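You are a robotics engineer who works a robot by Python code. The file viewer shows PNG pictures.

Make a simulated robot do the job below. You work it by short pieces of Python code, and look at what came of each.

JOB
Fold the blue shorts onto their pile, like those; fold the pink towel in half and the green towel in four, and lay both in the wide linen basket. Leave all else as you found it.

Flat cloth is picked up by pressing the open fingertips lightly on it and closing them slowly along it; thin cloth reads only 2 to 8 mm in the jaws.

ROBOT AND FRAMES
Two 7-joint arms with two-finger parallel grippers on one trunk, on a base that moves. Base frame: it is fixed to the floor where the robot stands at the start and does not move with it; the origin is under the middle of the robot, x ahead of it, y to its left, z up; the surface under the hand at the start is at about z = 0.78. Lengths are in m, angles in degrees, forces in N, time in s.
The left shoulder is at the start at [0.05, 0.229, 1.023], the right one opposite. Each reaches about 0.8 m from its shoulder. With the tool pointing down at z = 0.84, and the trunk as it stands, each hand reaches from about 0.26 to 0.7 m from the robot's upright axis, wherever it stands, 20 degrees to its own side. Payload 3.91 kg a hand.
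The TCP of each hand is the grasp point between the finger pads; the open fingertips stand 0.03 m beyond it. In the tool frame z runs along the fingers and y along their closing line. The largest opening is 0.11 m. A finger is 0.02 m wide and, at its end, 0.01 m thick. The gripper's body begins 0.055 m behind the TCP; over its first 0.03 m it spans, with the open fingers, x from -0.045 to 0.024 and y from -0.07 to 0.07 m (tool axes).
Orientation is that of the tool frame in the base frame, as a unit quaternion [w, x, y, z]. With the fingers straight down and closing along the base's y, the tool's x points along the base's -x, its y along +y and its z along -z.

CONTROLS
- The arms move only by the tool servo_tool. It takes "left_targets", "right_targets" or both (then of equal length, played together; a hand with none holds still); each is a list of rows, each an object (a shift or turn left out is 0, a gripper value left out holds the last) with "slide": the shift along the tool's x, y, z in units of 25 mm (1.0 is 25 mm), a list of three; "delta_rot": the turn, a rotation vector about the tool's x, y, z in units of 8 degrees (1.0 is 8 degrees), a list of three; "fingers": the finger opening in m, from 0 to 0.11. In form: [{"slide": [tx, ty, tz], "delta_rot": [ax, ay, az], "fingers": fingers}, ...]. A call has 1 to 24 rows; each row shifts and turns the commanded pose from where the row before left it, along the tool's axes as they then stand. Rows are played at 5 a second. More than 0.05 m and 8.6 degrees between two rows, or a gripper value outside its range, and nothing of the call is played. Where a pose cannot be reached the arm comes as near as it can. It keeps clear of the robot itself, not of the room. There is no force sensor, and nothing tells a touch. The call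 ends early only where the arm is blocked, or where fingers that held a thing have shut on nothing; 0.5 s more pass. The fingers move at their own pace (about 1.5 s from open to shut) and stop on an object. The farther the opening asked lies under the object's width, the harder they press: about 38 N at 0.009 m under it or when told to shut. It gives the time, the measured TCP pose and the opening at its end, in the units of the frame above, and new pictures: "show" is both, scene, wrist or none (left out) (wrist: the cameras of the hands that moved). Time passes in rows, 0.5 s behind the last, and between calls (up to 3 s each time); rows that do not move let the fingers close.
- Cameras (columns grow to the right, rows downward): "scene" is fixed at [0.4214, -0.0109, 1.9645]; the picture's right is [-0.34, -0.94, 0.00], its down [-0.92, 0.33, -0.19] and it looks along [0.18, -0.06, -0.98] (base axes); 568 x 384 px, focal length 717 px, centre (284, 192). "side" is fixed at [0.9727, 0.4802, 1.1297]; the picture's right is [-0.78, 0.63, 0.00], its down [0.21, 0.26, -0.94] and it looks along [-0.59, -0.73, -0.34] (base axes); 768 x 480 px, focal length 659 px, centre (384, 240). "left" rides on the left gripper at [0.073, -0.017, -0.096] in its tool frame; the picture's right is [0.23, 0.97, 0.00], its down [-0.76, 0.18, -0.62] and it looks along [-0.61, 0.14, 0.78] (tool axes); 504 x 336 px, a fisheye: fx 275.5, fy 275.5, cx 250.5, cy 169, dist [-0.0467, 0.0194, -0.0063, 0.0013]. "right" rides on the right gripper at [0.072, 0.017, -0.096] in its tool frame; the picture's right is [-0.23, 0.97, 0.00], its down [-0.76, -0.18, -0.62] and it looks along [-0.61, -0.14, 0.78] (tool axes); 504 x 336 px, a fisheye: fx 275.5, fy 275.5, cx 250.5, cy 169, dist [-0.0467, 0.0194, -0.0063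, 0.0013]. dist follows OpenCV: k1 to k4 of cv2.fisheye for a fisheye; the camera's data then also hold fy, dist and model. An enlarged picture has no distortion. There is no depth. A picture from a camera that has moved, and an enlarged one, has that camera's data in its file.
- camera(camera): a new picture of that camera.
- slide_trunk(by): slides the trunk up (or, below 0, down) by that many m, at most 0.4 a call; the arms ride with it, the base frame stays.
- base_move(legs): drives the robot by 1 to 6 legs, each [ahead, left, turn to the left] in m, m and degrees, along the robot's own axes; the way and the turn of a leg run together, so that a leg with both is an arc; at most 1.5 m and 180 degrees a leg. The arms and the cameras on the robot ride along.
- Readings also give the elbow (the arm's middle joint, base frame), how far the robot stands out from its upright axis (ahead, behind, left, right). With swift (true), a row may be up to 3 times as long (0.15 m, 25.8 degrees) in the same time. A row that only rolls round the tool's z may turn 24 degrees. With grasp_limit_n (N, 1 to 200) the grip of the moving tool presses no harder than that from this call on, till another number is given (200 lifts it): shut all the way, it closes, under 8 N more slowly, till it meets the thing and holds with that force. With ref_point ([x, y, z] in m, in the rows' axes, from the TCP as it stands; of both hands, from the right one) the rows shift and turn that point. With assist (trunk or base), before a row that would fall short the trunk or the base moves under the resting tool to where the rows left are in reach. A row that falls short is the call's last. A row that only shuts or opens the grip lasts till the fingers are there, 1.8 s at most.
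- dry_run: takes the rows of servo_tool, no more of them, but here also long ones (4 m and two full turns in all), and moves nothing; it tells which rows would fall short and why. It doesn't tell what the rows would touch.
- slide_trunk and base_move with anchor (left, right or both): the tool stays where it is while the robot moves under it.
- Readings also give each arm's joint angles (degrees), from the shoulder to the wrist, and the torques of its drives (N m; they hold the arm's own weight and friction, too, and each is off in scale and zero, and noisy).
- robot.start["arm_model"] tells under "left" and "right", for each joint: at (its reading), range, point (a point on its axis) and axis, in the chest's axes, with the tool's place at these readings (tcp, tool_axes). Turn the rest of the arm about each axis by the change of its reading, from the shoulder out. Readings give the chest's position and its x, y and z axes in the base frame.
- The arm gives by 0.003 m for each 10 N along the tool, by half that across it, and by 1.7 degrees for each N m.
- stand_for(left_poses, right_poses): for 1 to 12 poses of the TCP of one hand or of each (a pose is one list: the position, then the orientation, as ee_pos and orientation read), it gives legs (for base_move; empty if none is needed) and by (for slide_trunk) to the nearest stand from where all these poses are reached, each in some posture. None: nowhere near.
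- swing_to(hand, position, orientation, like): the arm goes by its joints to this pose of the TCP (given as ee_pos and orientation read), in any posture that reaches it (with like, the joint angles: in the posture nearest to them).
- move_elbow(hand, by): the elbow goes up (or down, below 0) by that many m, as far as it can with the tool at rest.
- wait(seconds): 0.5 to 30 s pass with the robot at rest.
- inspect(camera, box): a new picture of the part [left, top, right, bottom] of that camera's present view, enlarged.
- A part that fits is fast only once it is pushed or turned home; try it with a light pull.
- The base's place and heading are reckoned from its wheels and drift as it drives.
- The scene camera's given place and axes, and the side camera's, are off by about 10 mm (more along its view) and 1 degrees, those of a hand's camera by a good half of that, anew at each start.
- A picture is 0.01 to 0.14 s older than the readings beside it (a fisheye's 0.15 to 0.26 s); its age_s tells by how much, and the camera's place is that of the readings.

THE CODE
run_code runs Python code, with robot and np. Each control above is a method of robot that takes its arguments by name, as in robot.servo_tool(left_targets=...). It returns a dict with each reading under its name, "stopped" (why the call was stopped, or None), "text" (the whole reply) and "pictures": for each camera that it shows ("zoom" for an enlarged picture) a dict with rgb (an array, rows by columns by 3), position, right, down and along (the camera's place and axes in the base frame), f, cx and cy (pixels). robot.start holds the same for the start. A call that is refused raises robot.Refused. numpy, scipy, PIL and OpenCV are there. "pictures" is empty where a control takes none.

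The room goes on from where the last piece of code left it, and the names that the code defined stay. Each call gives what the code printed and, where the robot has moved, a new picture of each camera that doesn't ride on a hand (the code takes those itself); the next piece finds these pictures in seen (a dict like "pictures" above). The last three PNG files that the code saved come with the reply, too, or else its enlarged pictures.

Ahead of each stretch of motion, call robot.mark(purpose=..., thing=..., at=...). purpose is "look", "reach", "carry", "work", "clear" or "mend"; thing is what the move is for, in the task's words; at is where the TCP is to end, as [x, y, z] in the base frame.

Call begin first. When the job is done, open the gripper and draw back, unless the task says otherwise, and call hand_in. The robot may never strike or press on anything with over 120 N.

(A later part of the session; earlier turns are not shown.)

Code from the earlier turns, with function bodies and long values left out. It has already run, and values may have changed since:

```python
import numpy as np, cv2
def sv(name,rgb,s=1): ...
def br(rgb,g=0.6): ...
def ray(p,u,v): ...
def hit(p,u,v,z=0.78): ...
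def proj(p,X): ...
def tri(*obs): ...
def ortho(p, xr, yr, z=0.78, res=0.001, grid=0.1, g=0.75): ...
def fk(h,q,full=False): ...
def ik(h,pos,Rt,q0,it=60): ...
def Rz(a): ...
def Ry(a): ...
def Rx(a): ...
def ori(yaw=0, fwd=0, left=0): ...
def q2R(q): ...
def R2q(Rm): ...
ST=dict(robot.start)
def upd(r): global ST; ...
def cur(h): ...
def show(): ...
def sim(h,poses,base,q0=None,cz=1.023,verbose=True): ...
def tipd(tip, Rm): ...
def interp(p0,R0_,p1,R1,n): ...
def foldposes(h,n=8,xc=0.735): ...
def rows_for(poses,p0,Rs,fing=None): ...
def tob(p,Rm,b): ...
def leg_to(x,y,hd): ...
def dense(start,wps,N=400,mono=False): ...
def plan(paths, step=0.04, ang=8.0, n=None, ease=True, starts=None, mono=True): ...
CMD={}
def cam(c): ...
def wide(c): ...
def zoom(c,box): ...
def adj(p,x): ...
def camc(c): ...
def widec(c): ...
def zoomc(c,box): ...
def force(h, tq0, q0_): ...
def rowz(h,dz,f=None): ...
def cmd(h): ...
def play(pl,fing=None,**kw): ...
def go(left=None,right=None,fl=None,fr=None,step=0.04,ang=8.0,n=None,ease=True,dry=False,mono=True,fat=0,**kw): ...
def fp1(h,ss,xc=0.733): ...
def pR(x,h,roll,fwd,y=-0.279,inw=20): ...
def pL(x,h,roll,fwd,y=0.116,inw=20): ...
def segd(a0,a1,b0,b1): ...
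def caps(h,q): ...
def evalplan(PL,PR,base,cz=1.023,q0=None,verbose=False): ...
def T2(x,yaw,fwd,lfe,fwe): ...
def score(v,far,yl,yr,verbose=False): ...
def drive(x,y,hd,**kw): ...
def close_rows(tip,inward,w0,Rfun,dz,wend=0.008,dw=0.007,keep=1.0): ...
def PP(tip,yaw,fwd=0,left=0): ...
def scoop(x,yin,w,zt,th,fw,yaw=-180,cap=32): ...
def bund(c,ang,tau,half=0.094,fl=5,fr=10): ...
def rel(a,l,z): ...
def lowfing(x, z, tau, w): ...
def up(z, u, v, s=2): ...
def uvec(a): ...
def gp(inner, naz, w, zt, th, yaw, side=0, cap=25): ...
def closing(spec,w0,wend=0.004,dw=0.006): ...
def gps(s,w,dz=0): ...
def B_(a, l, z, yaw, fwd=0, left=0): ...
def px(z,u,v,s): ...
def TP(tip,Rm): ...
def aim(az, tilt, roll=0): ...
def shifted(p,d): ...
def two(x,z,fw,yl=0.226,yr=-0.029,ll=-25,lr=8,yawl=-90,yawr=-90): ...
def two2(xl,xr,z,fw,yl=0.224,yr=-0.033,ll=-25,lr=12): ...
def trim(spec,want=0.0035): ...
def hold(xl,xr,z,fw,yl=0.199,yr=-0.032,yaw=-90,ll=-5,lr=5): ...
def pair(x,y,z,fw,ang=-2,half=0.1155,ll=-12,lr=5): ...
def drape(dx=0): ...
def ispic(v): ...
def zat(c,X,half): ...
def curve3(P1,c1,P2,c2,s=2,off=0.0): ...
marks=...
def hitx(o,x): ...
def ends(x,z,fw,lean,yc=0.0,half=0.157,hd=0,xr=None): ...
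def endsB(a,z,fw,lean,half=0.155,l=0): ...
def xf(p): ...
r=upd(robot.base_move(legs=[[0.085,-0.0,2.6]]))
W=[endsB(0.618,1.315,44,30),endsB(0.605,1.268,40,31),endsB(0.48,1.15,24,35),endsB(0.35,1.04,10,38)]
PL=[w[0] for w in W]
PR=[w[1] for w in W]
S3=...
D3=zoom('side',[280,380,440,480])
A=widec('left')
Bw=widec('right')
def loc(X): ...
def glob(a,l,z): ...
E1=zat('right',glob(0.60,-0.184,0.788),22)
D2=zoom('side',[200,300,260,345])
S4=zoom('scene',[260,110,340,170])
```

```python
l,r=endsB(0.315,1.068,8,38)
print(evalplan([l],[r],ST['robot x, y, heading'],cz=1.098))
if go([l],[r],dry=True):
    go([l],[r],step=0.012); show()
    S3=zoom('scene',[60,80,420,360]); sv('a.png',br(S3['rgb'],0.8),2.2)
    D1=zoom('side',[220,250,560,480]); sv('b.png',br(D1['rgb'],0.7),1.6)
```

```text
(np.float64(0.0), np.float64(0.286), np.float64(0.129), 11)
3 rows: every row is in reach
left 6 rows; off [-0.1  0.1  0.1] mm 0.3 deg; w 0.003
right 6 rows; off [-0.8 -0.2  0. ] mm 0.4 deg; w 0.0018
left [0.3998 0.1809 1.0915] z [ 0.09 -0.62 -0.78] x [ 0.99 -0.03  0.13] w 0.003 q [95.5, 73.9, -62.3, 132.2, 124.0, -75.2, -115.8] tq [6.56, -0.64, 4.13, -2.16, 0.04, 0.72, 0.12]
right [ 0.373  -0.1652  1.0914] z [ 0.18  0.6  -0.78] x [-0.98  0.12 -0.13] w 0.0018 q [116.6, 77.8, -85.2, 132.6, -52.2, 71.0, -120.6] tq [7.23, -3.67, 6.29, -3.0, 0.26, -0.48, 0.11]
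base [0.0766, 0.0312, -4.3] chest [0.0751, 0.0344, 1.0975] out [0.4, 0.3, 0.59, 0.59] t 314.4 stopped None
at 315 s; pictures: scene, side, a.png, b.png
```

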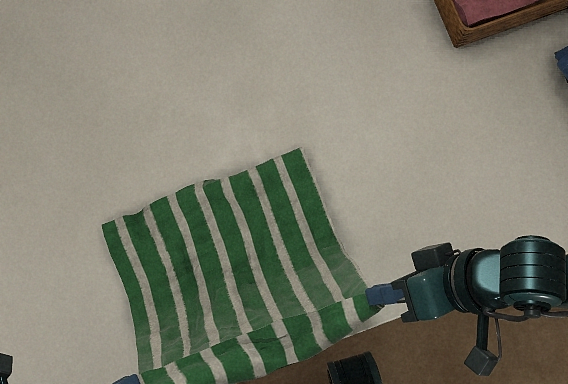

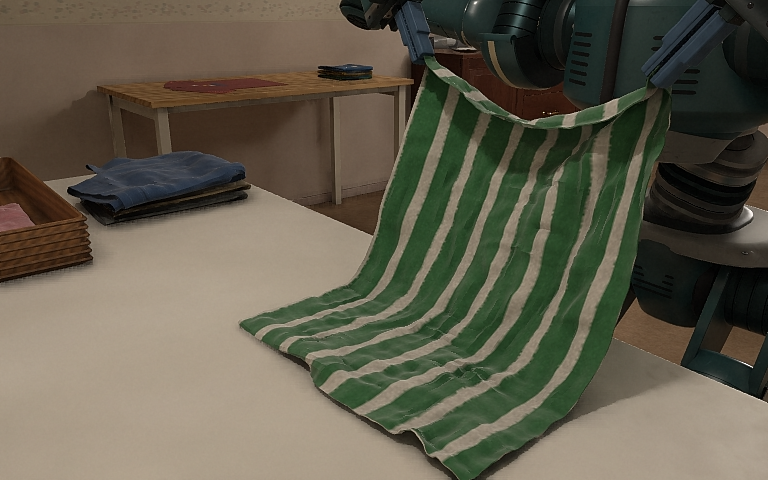

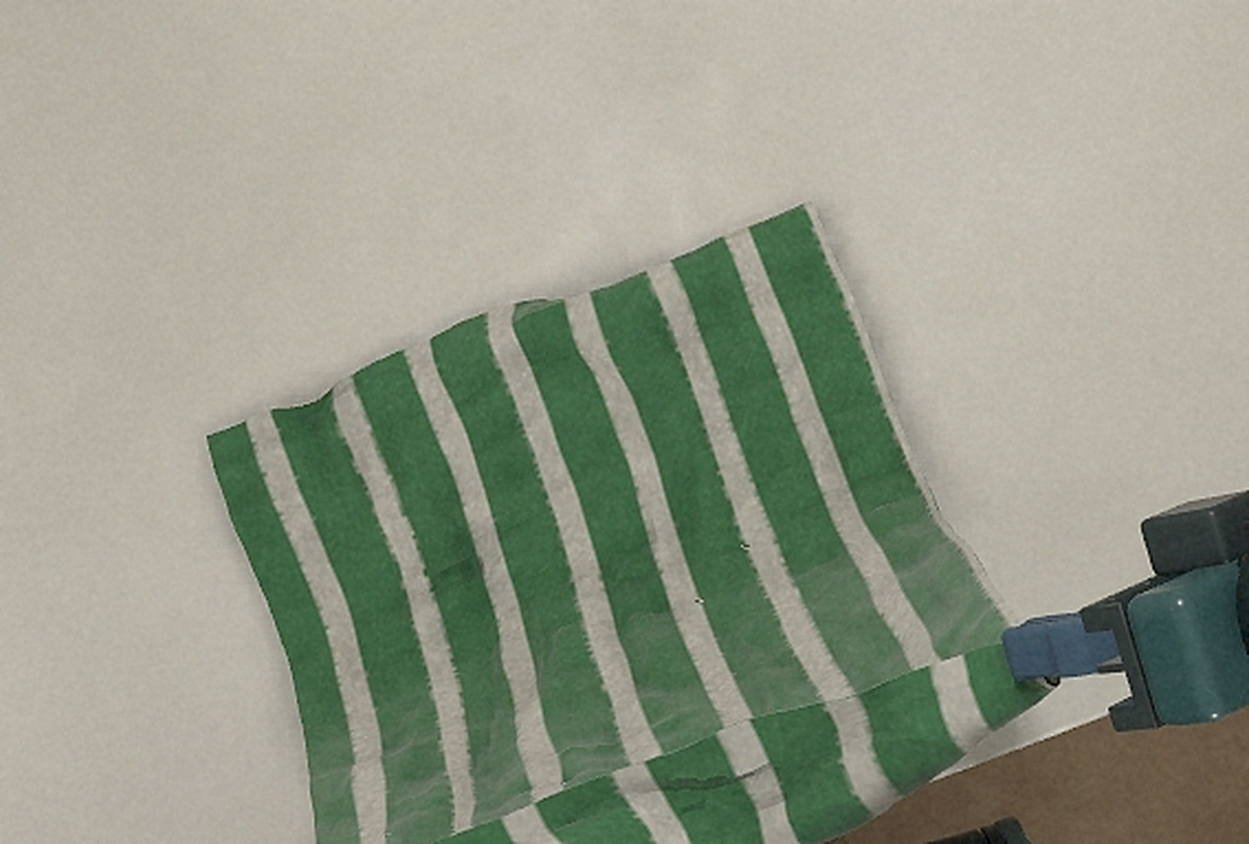

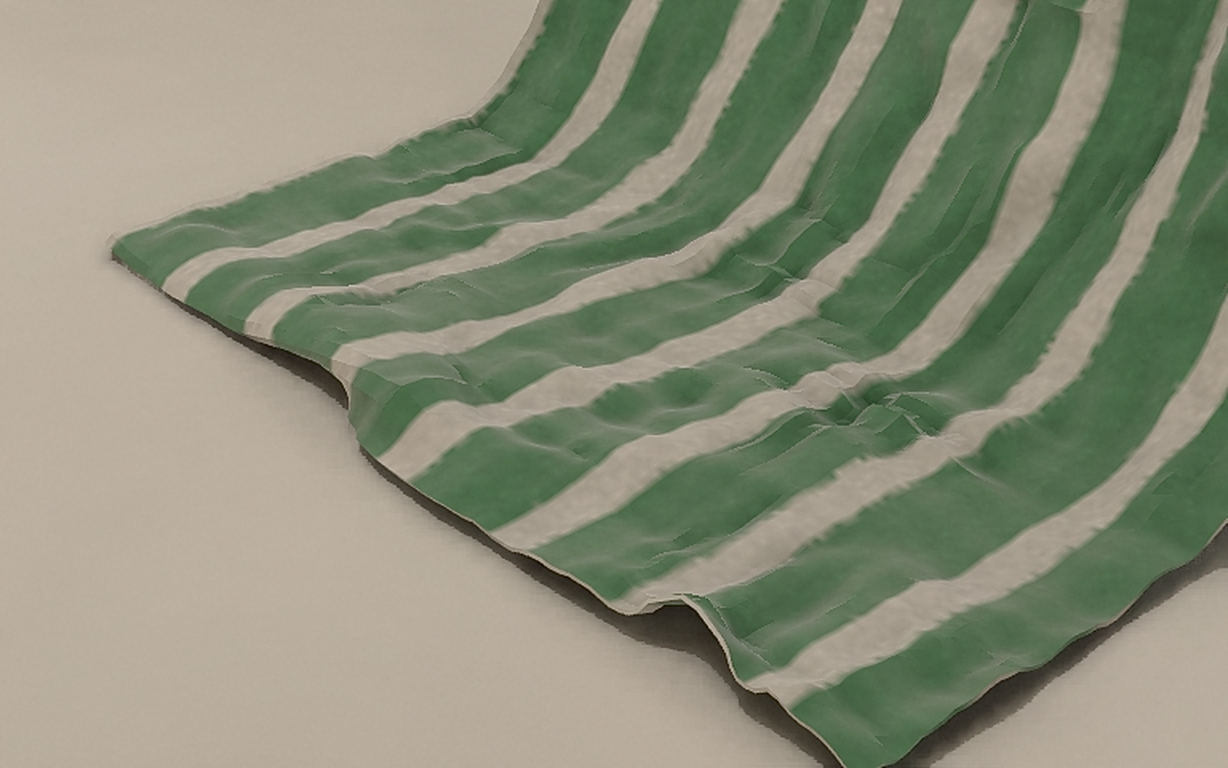

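```python
for uv in[(207,436),(500,310),(816,201)]: print('scene',loc(hit(*px(xf(S3),*uv,2.2),z=0.784)))
E1=zat('right',glob(0.57,-0.18,0.788),22); 
A=widec('left'); E2=zoomc('left',[100,0,300,60])
sv('a.png',np.hstack([br(E1['rgb'],0.65)[::-1,::-1],br(E2['rgb'],0.7)[::-1,::-1]]),1.5)
pr_,Rr=cur('right'); Tr=pr_+0.028*Rr[:,2]; print(proj(xf(S3),Tr+0.009*Rr[:,0]-0.01*Rr[:,1])*2.2,proj(xf(S3),Tr-0.009*Rr[:,0]-0.01*Rr[:,1])*2.2,proj(xf(S3),Tr+0.009*Rr[:,0]+0.01*Rr[:,1])*2.2,proj(xf(S3),Tr-0.009*Rr[:,0]+0.01*Rr[:,1])*2.2)
```

```text
scene [0.5799 0.1907 0.784 ]
scene [0.5903 0.016  0.784 ]
scene [ 0.587  -0.1713  0.784 ]
[1057.90966945  653.71680101] [1044.4711857   612.00078273] [1027.00973138  668.1183514 ] [1013.39843347  625.75979495]
at 315 s; pictures: a.png
```

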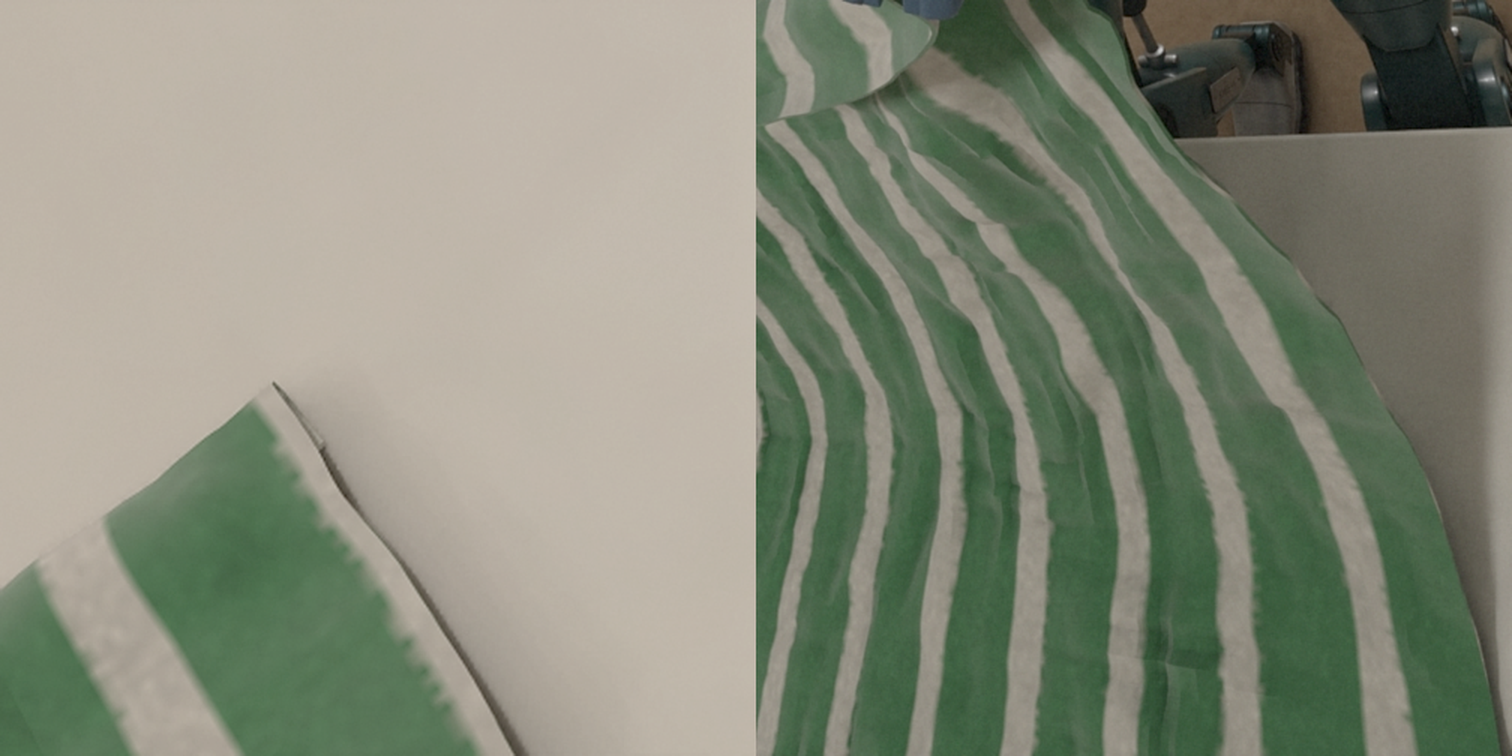

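```python
print('right cam B2',loc(hit(*up(E1,273,383,1.5),z=0.785)))
E3=zoomc('left',[0,0,504,30]); sv('a.png',marks(E3,[glob(0.58,0.1907,0.784),glob(0.587,-0.171,0.784),glob(0.59,0.016,0.784)]))
print(loc(cur('left')[0]),loc(cur('right')[0]))
```

```text
right cam B2 [ 0.5824 -0.1661  0.785 ]
[0.3111 0.1735 1.0915] [ 0.3103 -0.1736  1.0914]
at 315 s; pictures: a.png
```

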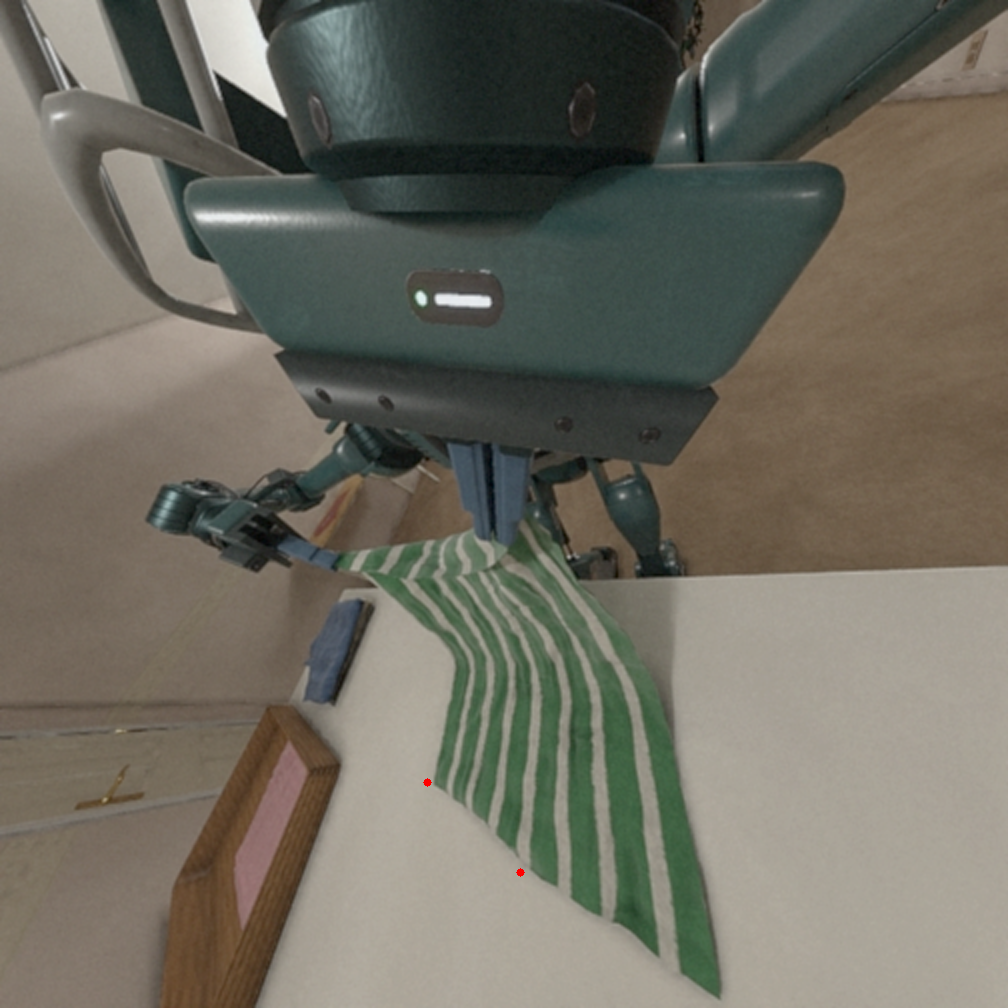

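```python
print('left cam A2',loc(hit(*up(E3,721,998),z=0.784)))
def ends2(al,ar,z,fw,lean,ll,lr):
    bh=ST['robot x, y, heading'][2]
    return TP(glob(al,ll,z),Rz(bh)@ori(-180,fw,-lean)),TP(glob(ar,lr,z),Rz(bh)@ori(0,fw,lean))
W=[ends2(0.35,0.352,1.015,8,38,0.158,-0.153),ends2(0.445,0.451,0.922,9,37,0.160,-0.152),ends2(0.52,0.53,0.848,10,36,0.162,-0.151),ends2(0.555,0.567,0.812,10,35,0.162,-0.151)]
PL=[w[0] for w in W];PR=[w[1] for w in W]
print(evalplan(PL,PR,ST['robot x, y, heading'],cz=1.098))
if go(PL,PR,dry=True):
    robot.mark(purpose='work',thing='green towel',at=glob(0.57,0,0.82).round(3).tolist())
    go(PL,PR,step=0.025,mono=False); show()
    S3=zoom('scene',[60,100,420,380]); sv('a.png',br(S3['rgb'],0.8),2.2)
    D1=zoom('side',[200,230,640,480]); sv('b.png',br(D1['rgb'],0.7),1.6)
    H1=zoomc('left',[120,20,400,240]); H2=zoomc('right',[100,20,380,240])
    sv('c.png',np.hstack([br(H1['rgb'],0.7)[::-1,::-1],br(H2['rgb'],0.7)[::-1,::-1]]),1.5)
```

```text
left cam A2 [0.5649 0.1926 0.784 ]
(np.float64(0.0), np.float64(0.277), np.float64(0.159), 14)
11 rows: every row is in reach
left 16 rows; off [0.5 0.5 0.2] mm 0.2 deg; w 0.003
right 16 rows; off [-0.7 -0.9 -0.4] mm 0.3 deg; w 0.0018
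left [0.6391 0.1691 0.8363] z [ 0.12 -0.58 -0.8 ] x [ 0.99 -0.02  0.16] w 0.003 q [69.5, 45.9, -78.2, 81.6, 103.1, -58.1, -154.3] tq [12.58, 1.34, 5.43, 1.22, 0.22, 0.5, 0.13]
right [ 0.6238 -0.1795  0.8357] z [ 0.21  0.56 -0.8 ] x [-0.98  0.13 -0.17] w 0.0018 q [82.9, 44.8, -98.9, 79.2, -63.1, 49.1, -158.9] tq [16.02, -0.19, 7.87, 0.03, 0.25, -0.4, 0.15]
base [0.0766, 0.0312, -4.3] chest [0.075, 0.0343, 1.0971] out [0.64, 0.3, 0.5, 0.5] t 318.6 stopped None
at 319 s; pictures: scene, side, a.png, b.png, c.png
```

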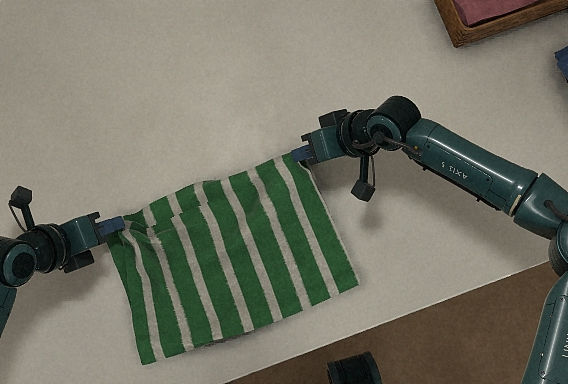

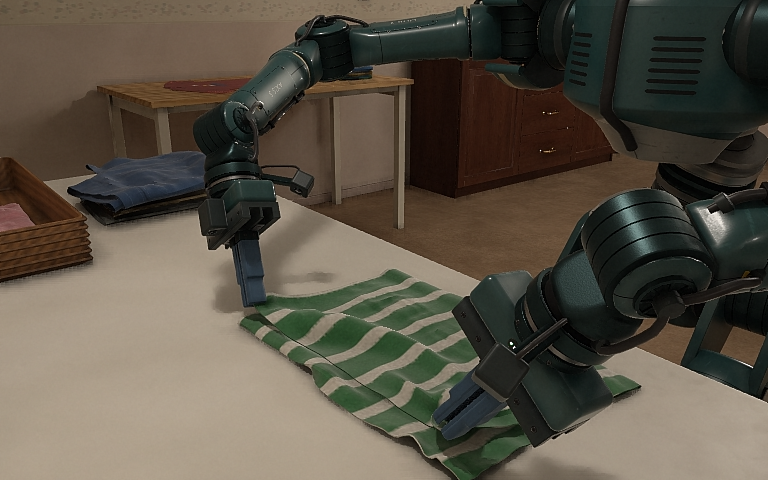

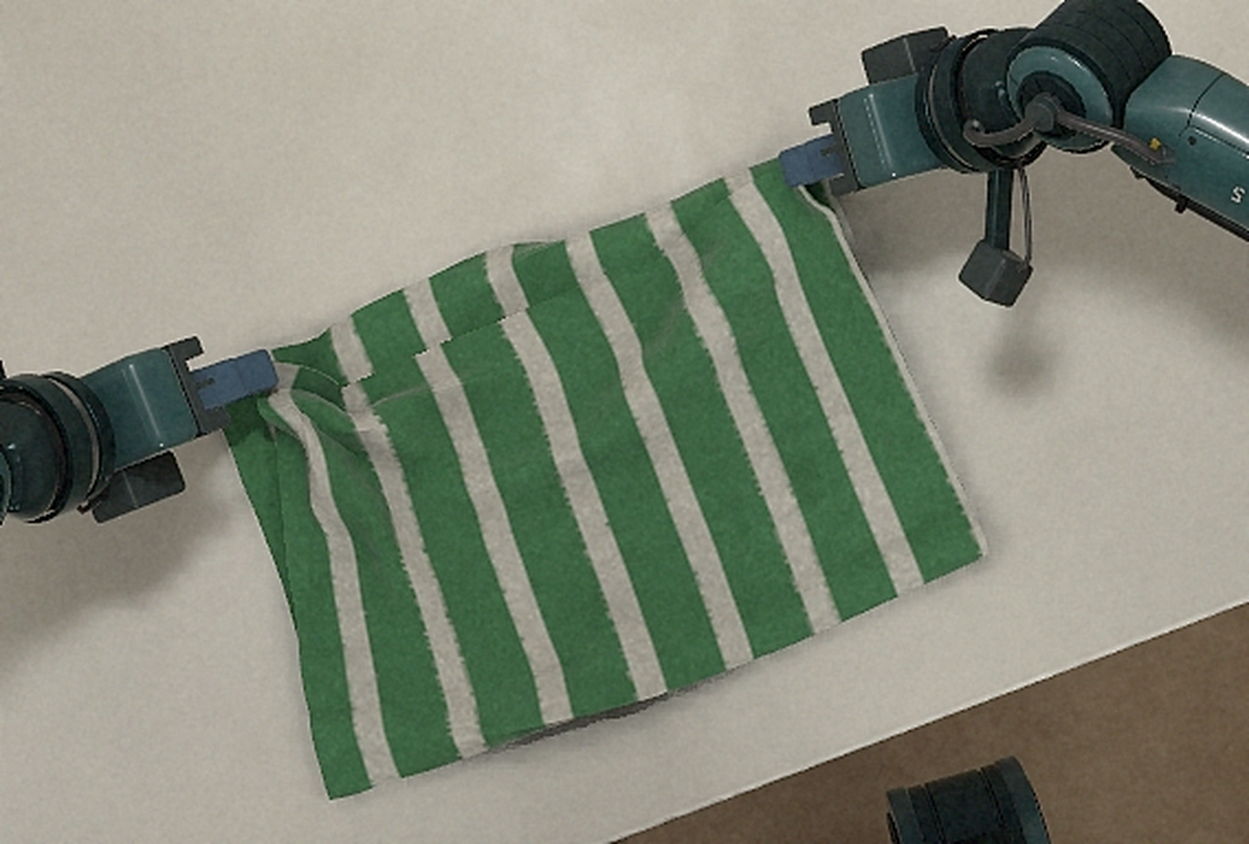

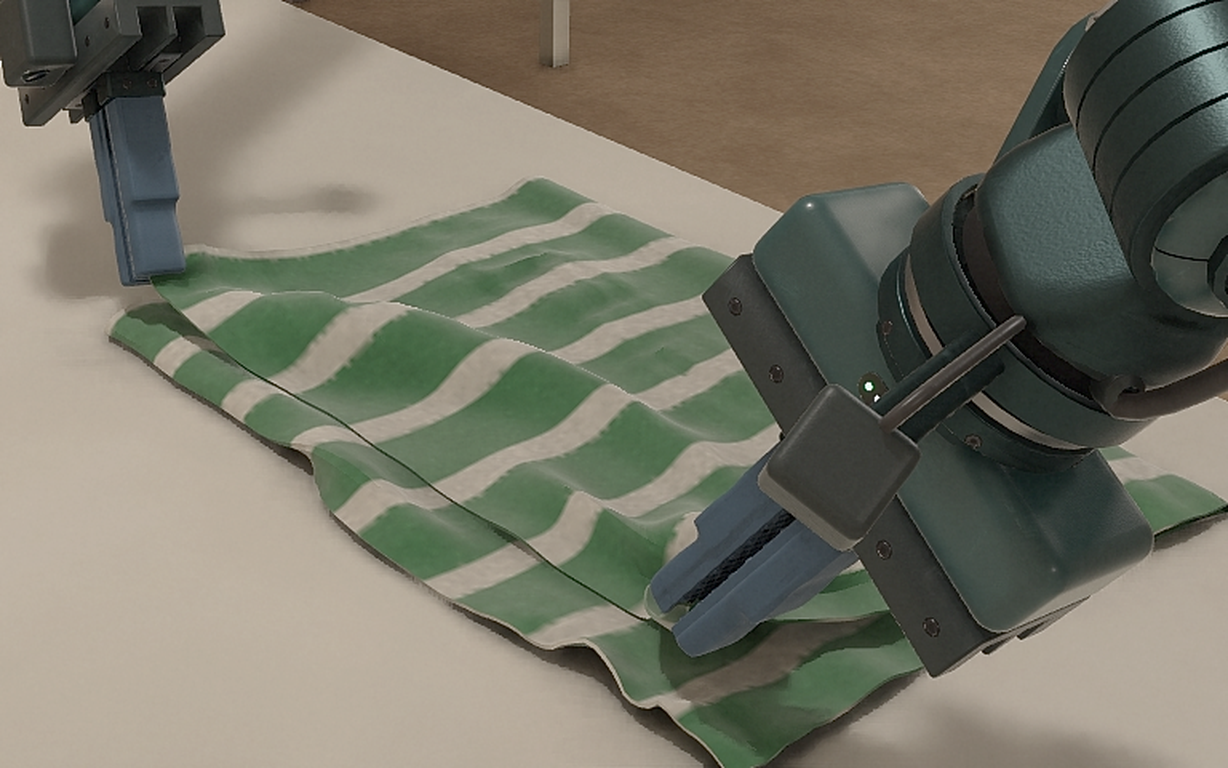

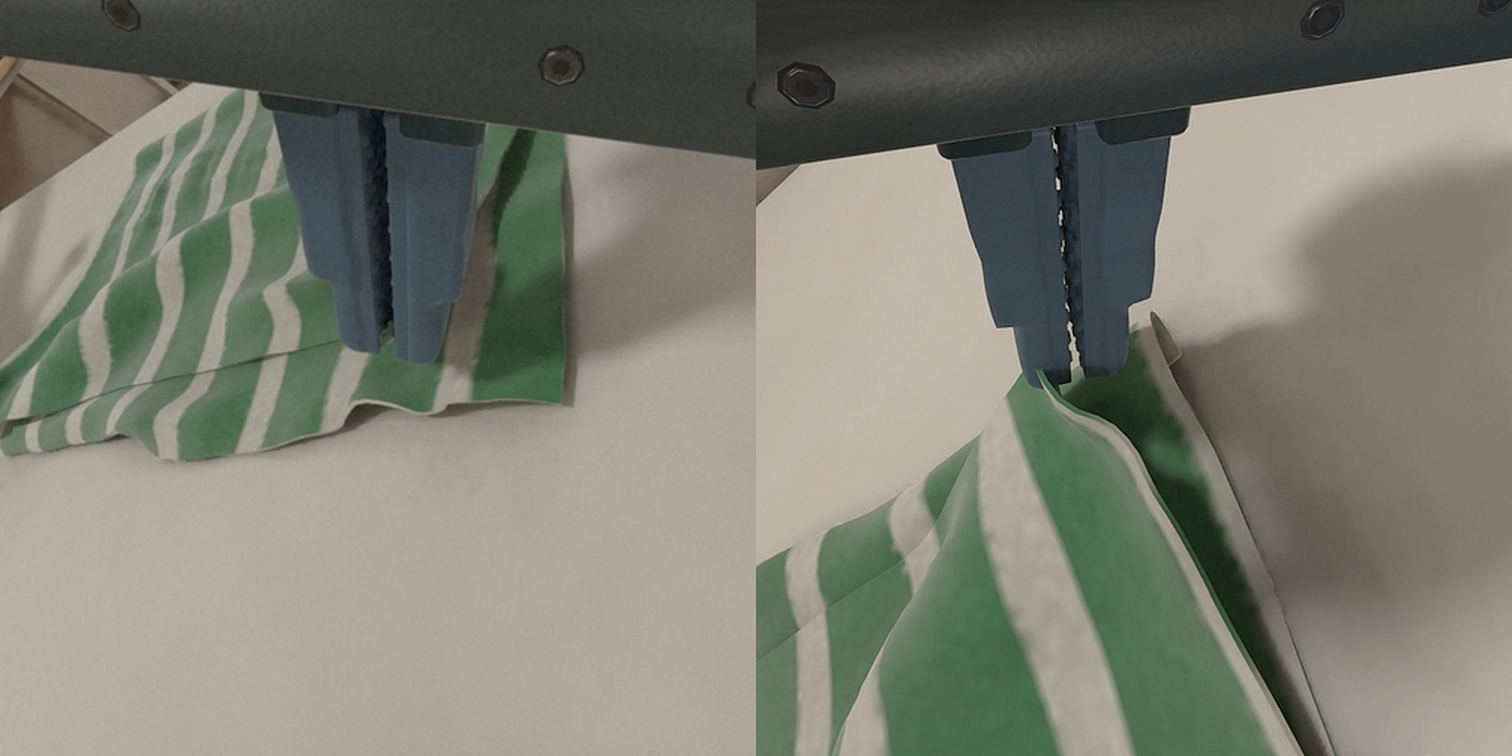

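```python
W=[ends2(0.570,0.580,0.814,10,35,0.166,-0.155),ends2(0.580,0.590,0.808,10,35,0.166,-0.155),ends2(0.578,0.589,0.80,10,35,0.165,-0.154)]
PL=[w[0] for w in W];PR=[w[1] for w in W]
go(PL,PR,step=0.008,mono=False); show()
S3=zoom('scene',[60,100,420,380]); sv('a.png',br(S3['rgb'],0.8),2.2)
D1=zoom('side',[200,230,640,480]); sv('b.png',br(D1['rgb'],0.7),1.6)
H1=zoomc('left',[120,20,400,240]); H2=zoomc('right',[100,20,380,240])
sv('c.png',np.hstack([br(H1['rgb'],0.7)[::-1,::-1],br(H2['rgb'],0.7)[::-1,::-1]]),1.5)
```

```text
left 7 rows; off [0.7 0.4 0.3] mm 0.2 deg; w 0.003
right 7 rows; off [-0.  -0.6  0.3] mm 0.2 deg; w 0.0018
left [0.6625 0.1702 0.8244] z [ 0.12 -0.58 -0.8 ] x [ 0.99 -0.02  0.16] w 0.003 q [69.9, 41.9, -78.9, 73.3, 105.4, -58.6, -159.4] tq [12.73, 1.19, 5.21, 1.11, 0.29, 0.38, 0.07]
right [ 0.6462 -0.1838  0.8244] z [ 0.21  0.55 -0.81] x [-0.98  0.13 -0.16] w 0.0018 q [80.9, 40.8, -97.3, 70.9, -61.3, 51.3, -163.4] tq [16.13, 0.42, 7.72, 0.0, 0.33, -0.33, 0.08]
base [0.0766, 0.0312, -4.3] chest [0.0751, 0.0341, 1.0964] out [0.66, 0.3, 0.49, 0.48] t 320.4 stopped None
at 320 s; pictures: scene, side, a.png, b.png, c.png
```

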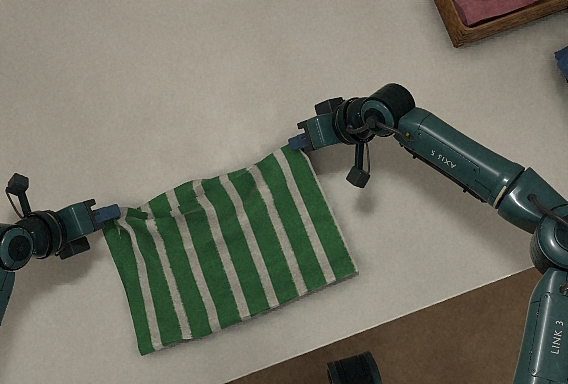

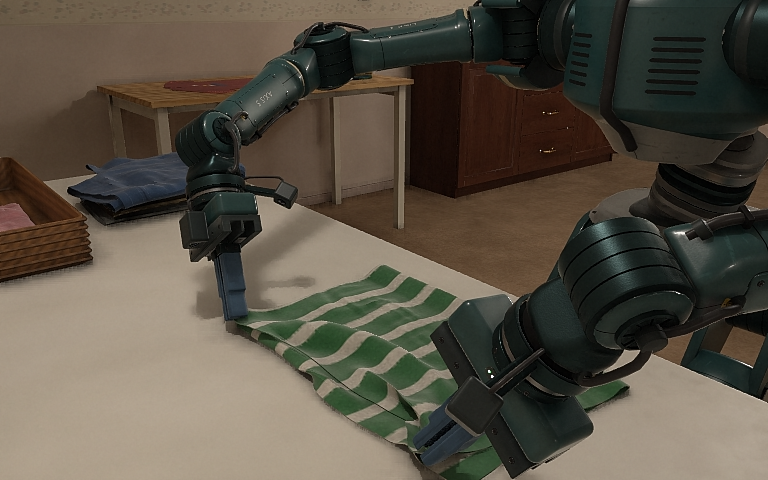

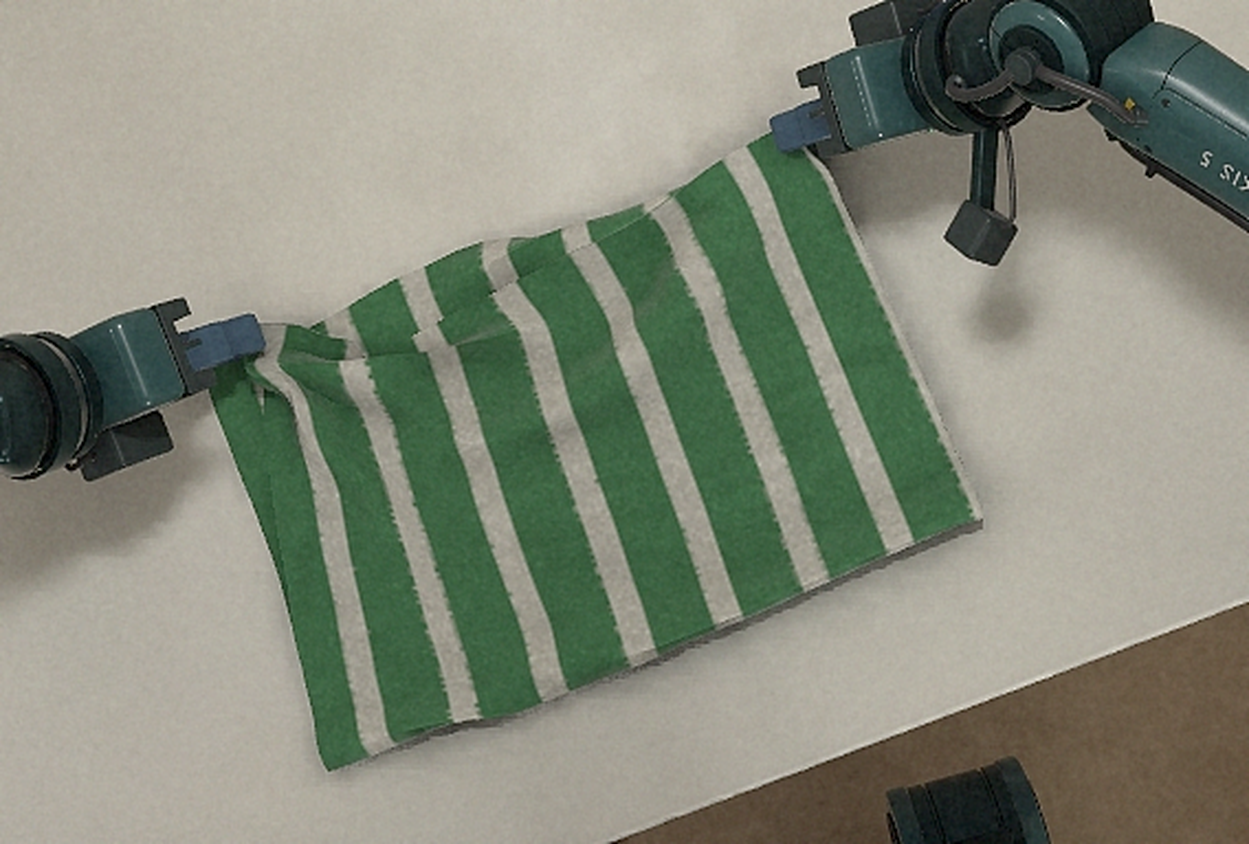

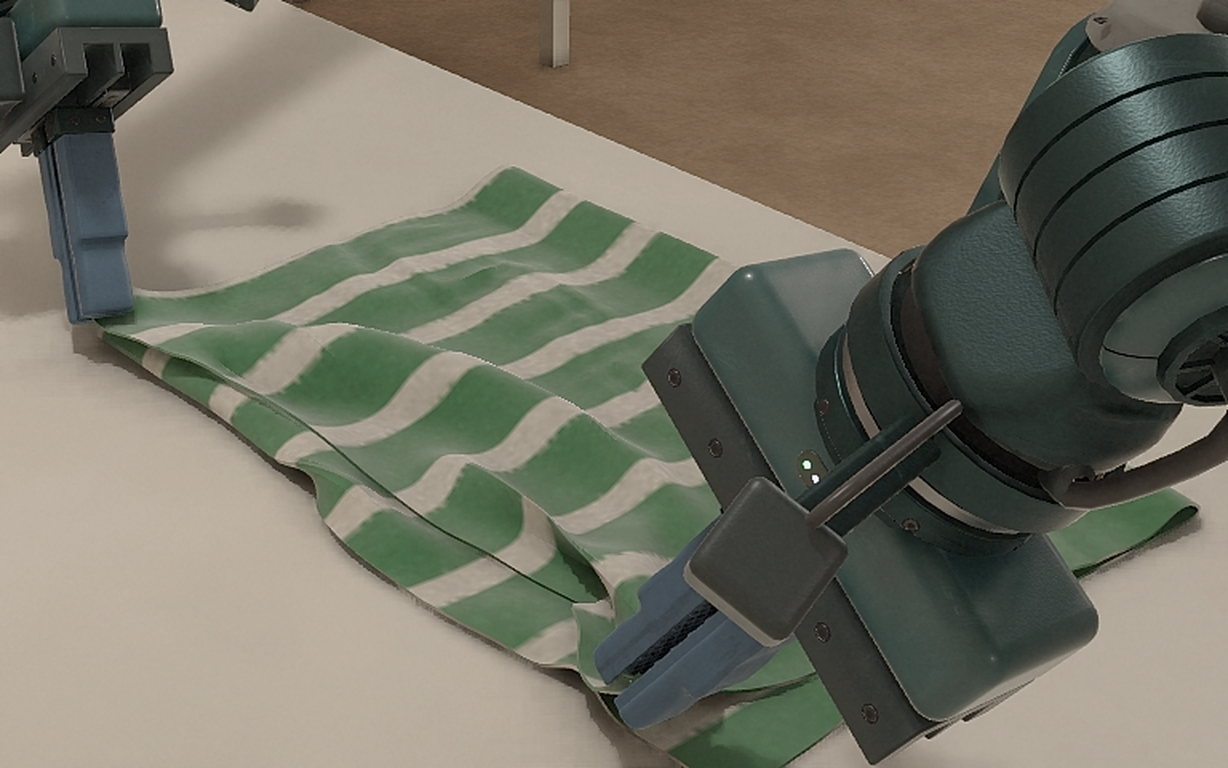

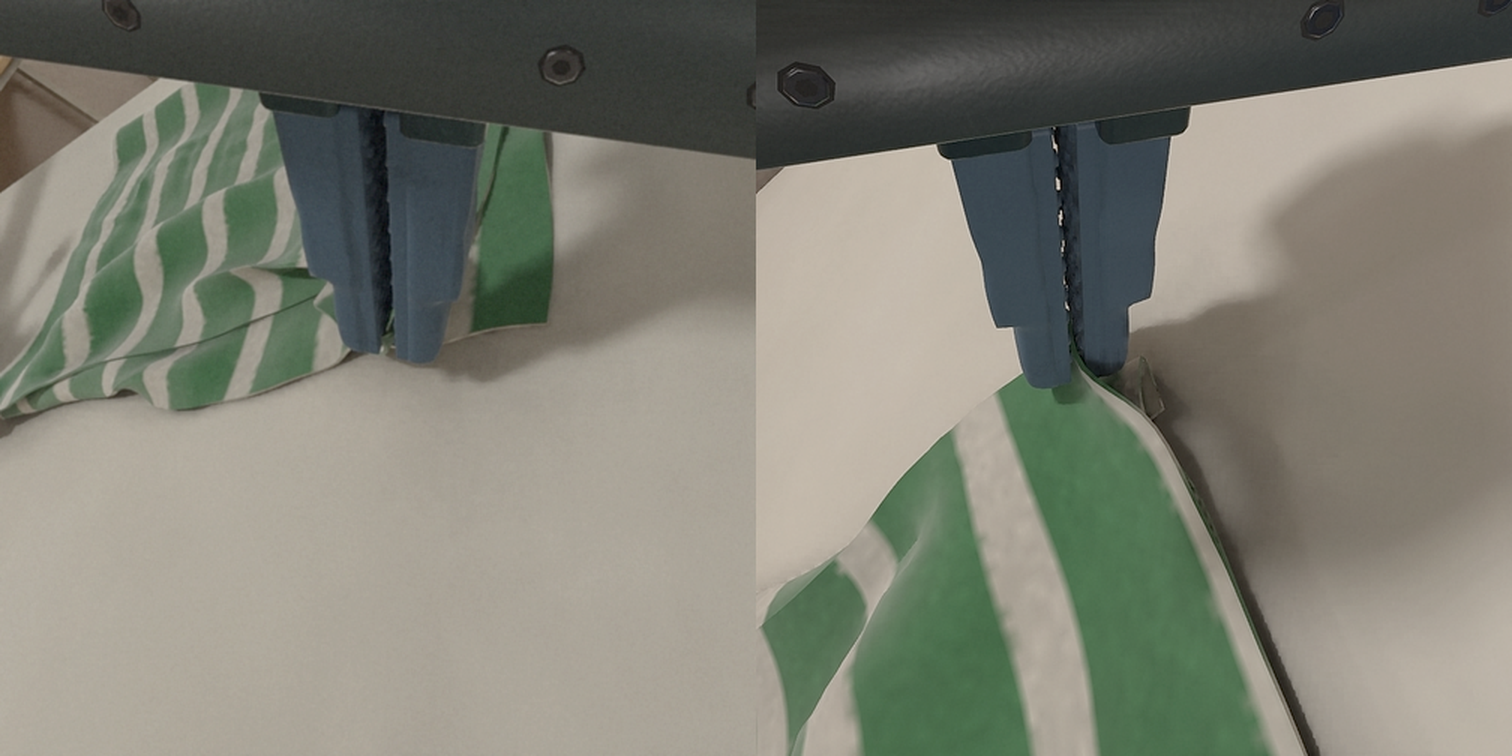

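```python
W=[ends2(0.570,0.581,0.83,10,35,0.169,-0.155),ends2(0.566,0.577,0.852,10,35,0.173,-0.157),ends2(0.574,0.584,0.828,10,35,0.174,-0.157),ends2(0.576,0.586,0.80,10,35,0.173,-0.156)]
PL=[w[0] for w in W];PR=[w[1] for w in W]
go(PL,PR,step=0.012,mono=False); show()
S3=zoom('scene',[60,100,420,380]); sv('a.png',br(S3['rgb'],0.8),2.2)
D1=zoom('side',[200,230,640,480]); sv('b.png',br(D1['rgb'],0.7),1.6)
H1=zoomc('left',[120,20,400,240]); H2=zoomc('right',[100,20,380,240])
sv('c.png',np.hstack([br(H1['rgb'],0.7)[::-1,::-1],br(H2['rgb'],0.7)[::-1,::-1]]),1.5)
```

```text
left 11 rows; off [ 0.1  0.3 -0.4] mm 0.2 deg; w 0.003
right 11 rows; off [-0.2 -0.3  0.2] mm 0.2 deg; w 0.0018
left [0.6605 0.1783 0.8237] z [ 0.12 -0.58 -0.8 ] x [ 0.99 -0.02  0.16] w 0.003 q [69.8, 43.1, -79.0, 73.8, 105.9, -58.6, -160.2] tq [12.6, 1.31, 5.17, 0.95, 0.3, 0.32, 0.05]
right [ 0.6429 -0.1853  0.8243] z [ 0.21  0.55 -0.81] x [-0.98  0.13 -0.16] w 0.0018 q [81.2, 41.4, -97.9, 71.8, -61.1, 50.9, -163.3] tq [16.73, 0.83, 7.63, -0.03, 0.29, -0.36, 0.13]
base [0.0766, 0.0312, -4.3] chest [0.075, 0.0341, 1.0965] out [0.66, 0.3, 0.49, 0.48] t 323.1 stopped None
at 323 s; pictures: scene, side, a.png, b.png, c.png
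```

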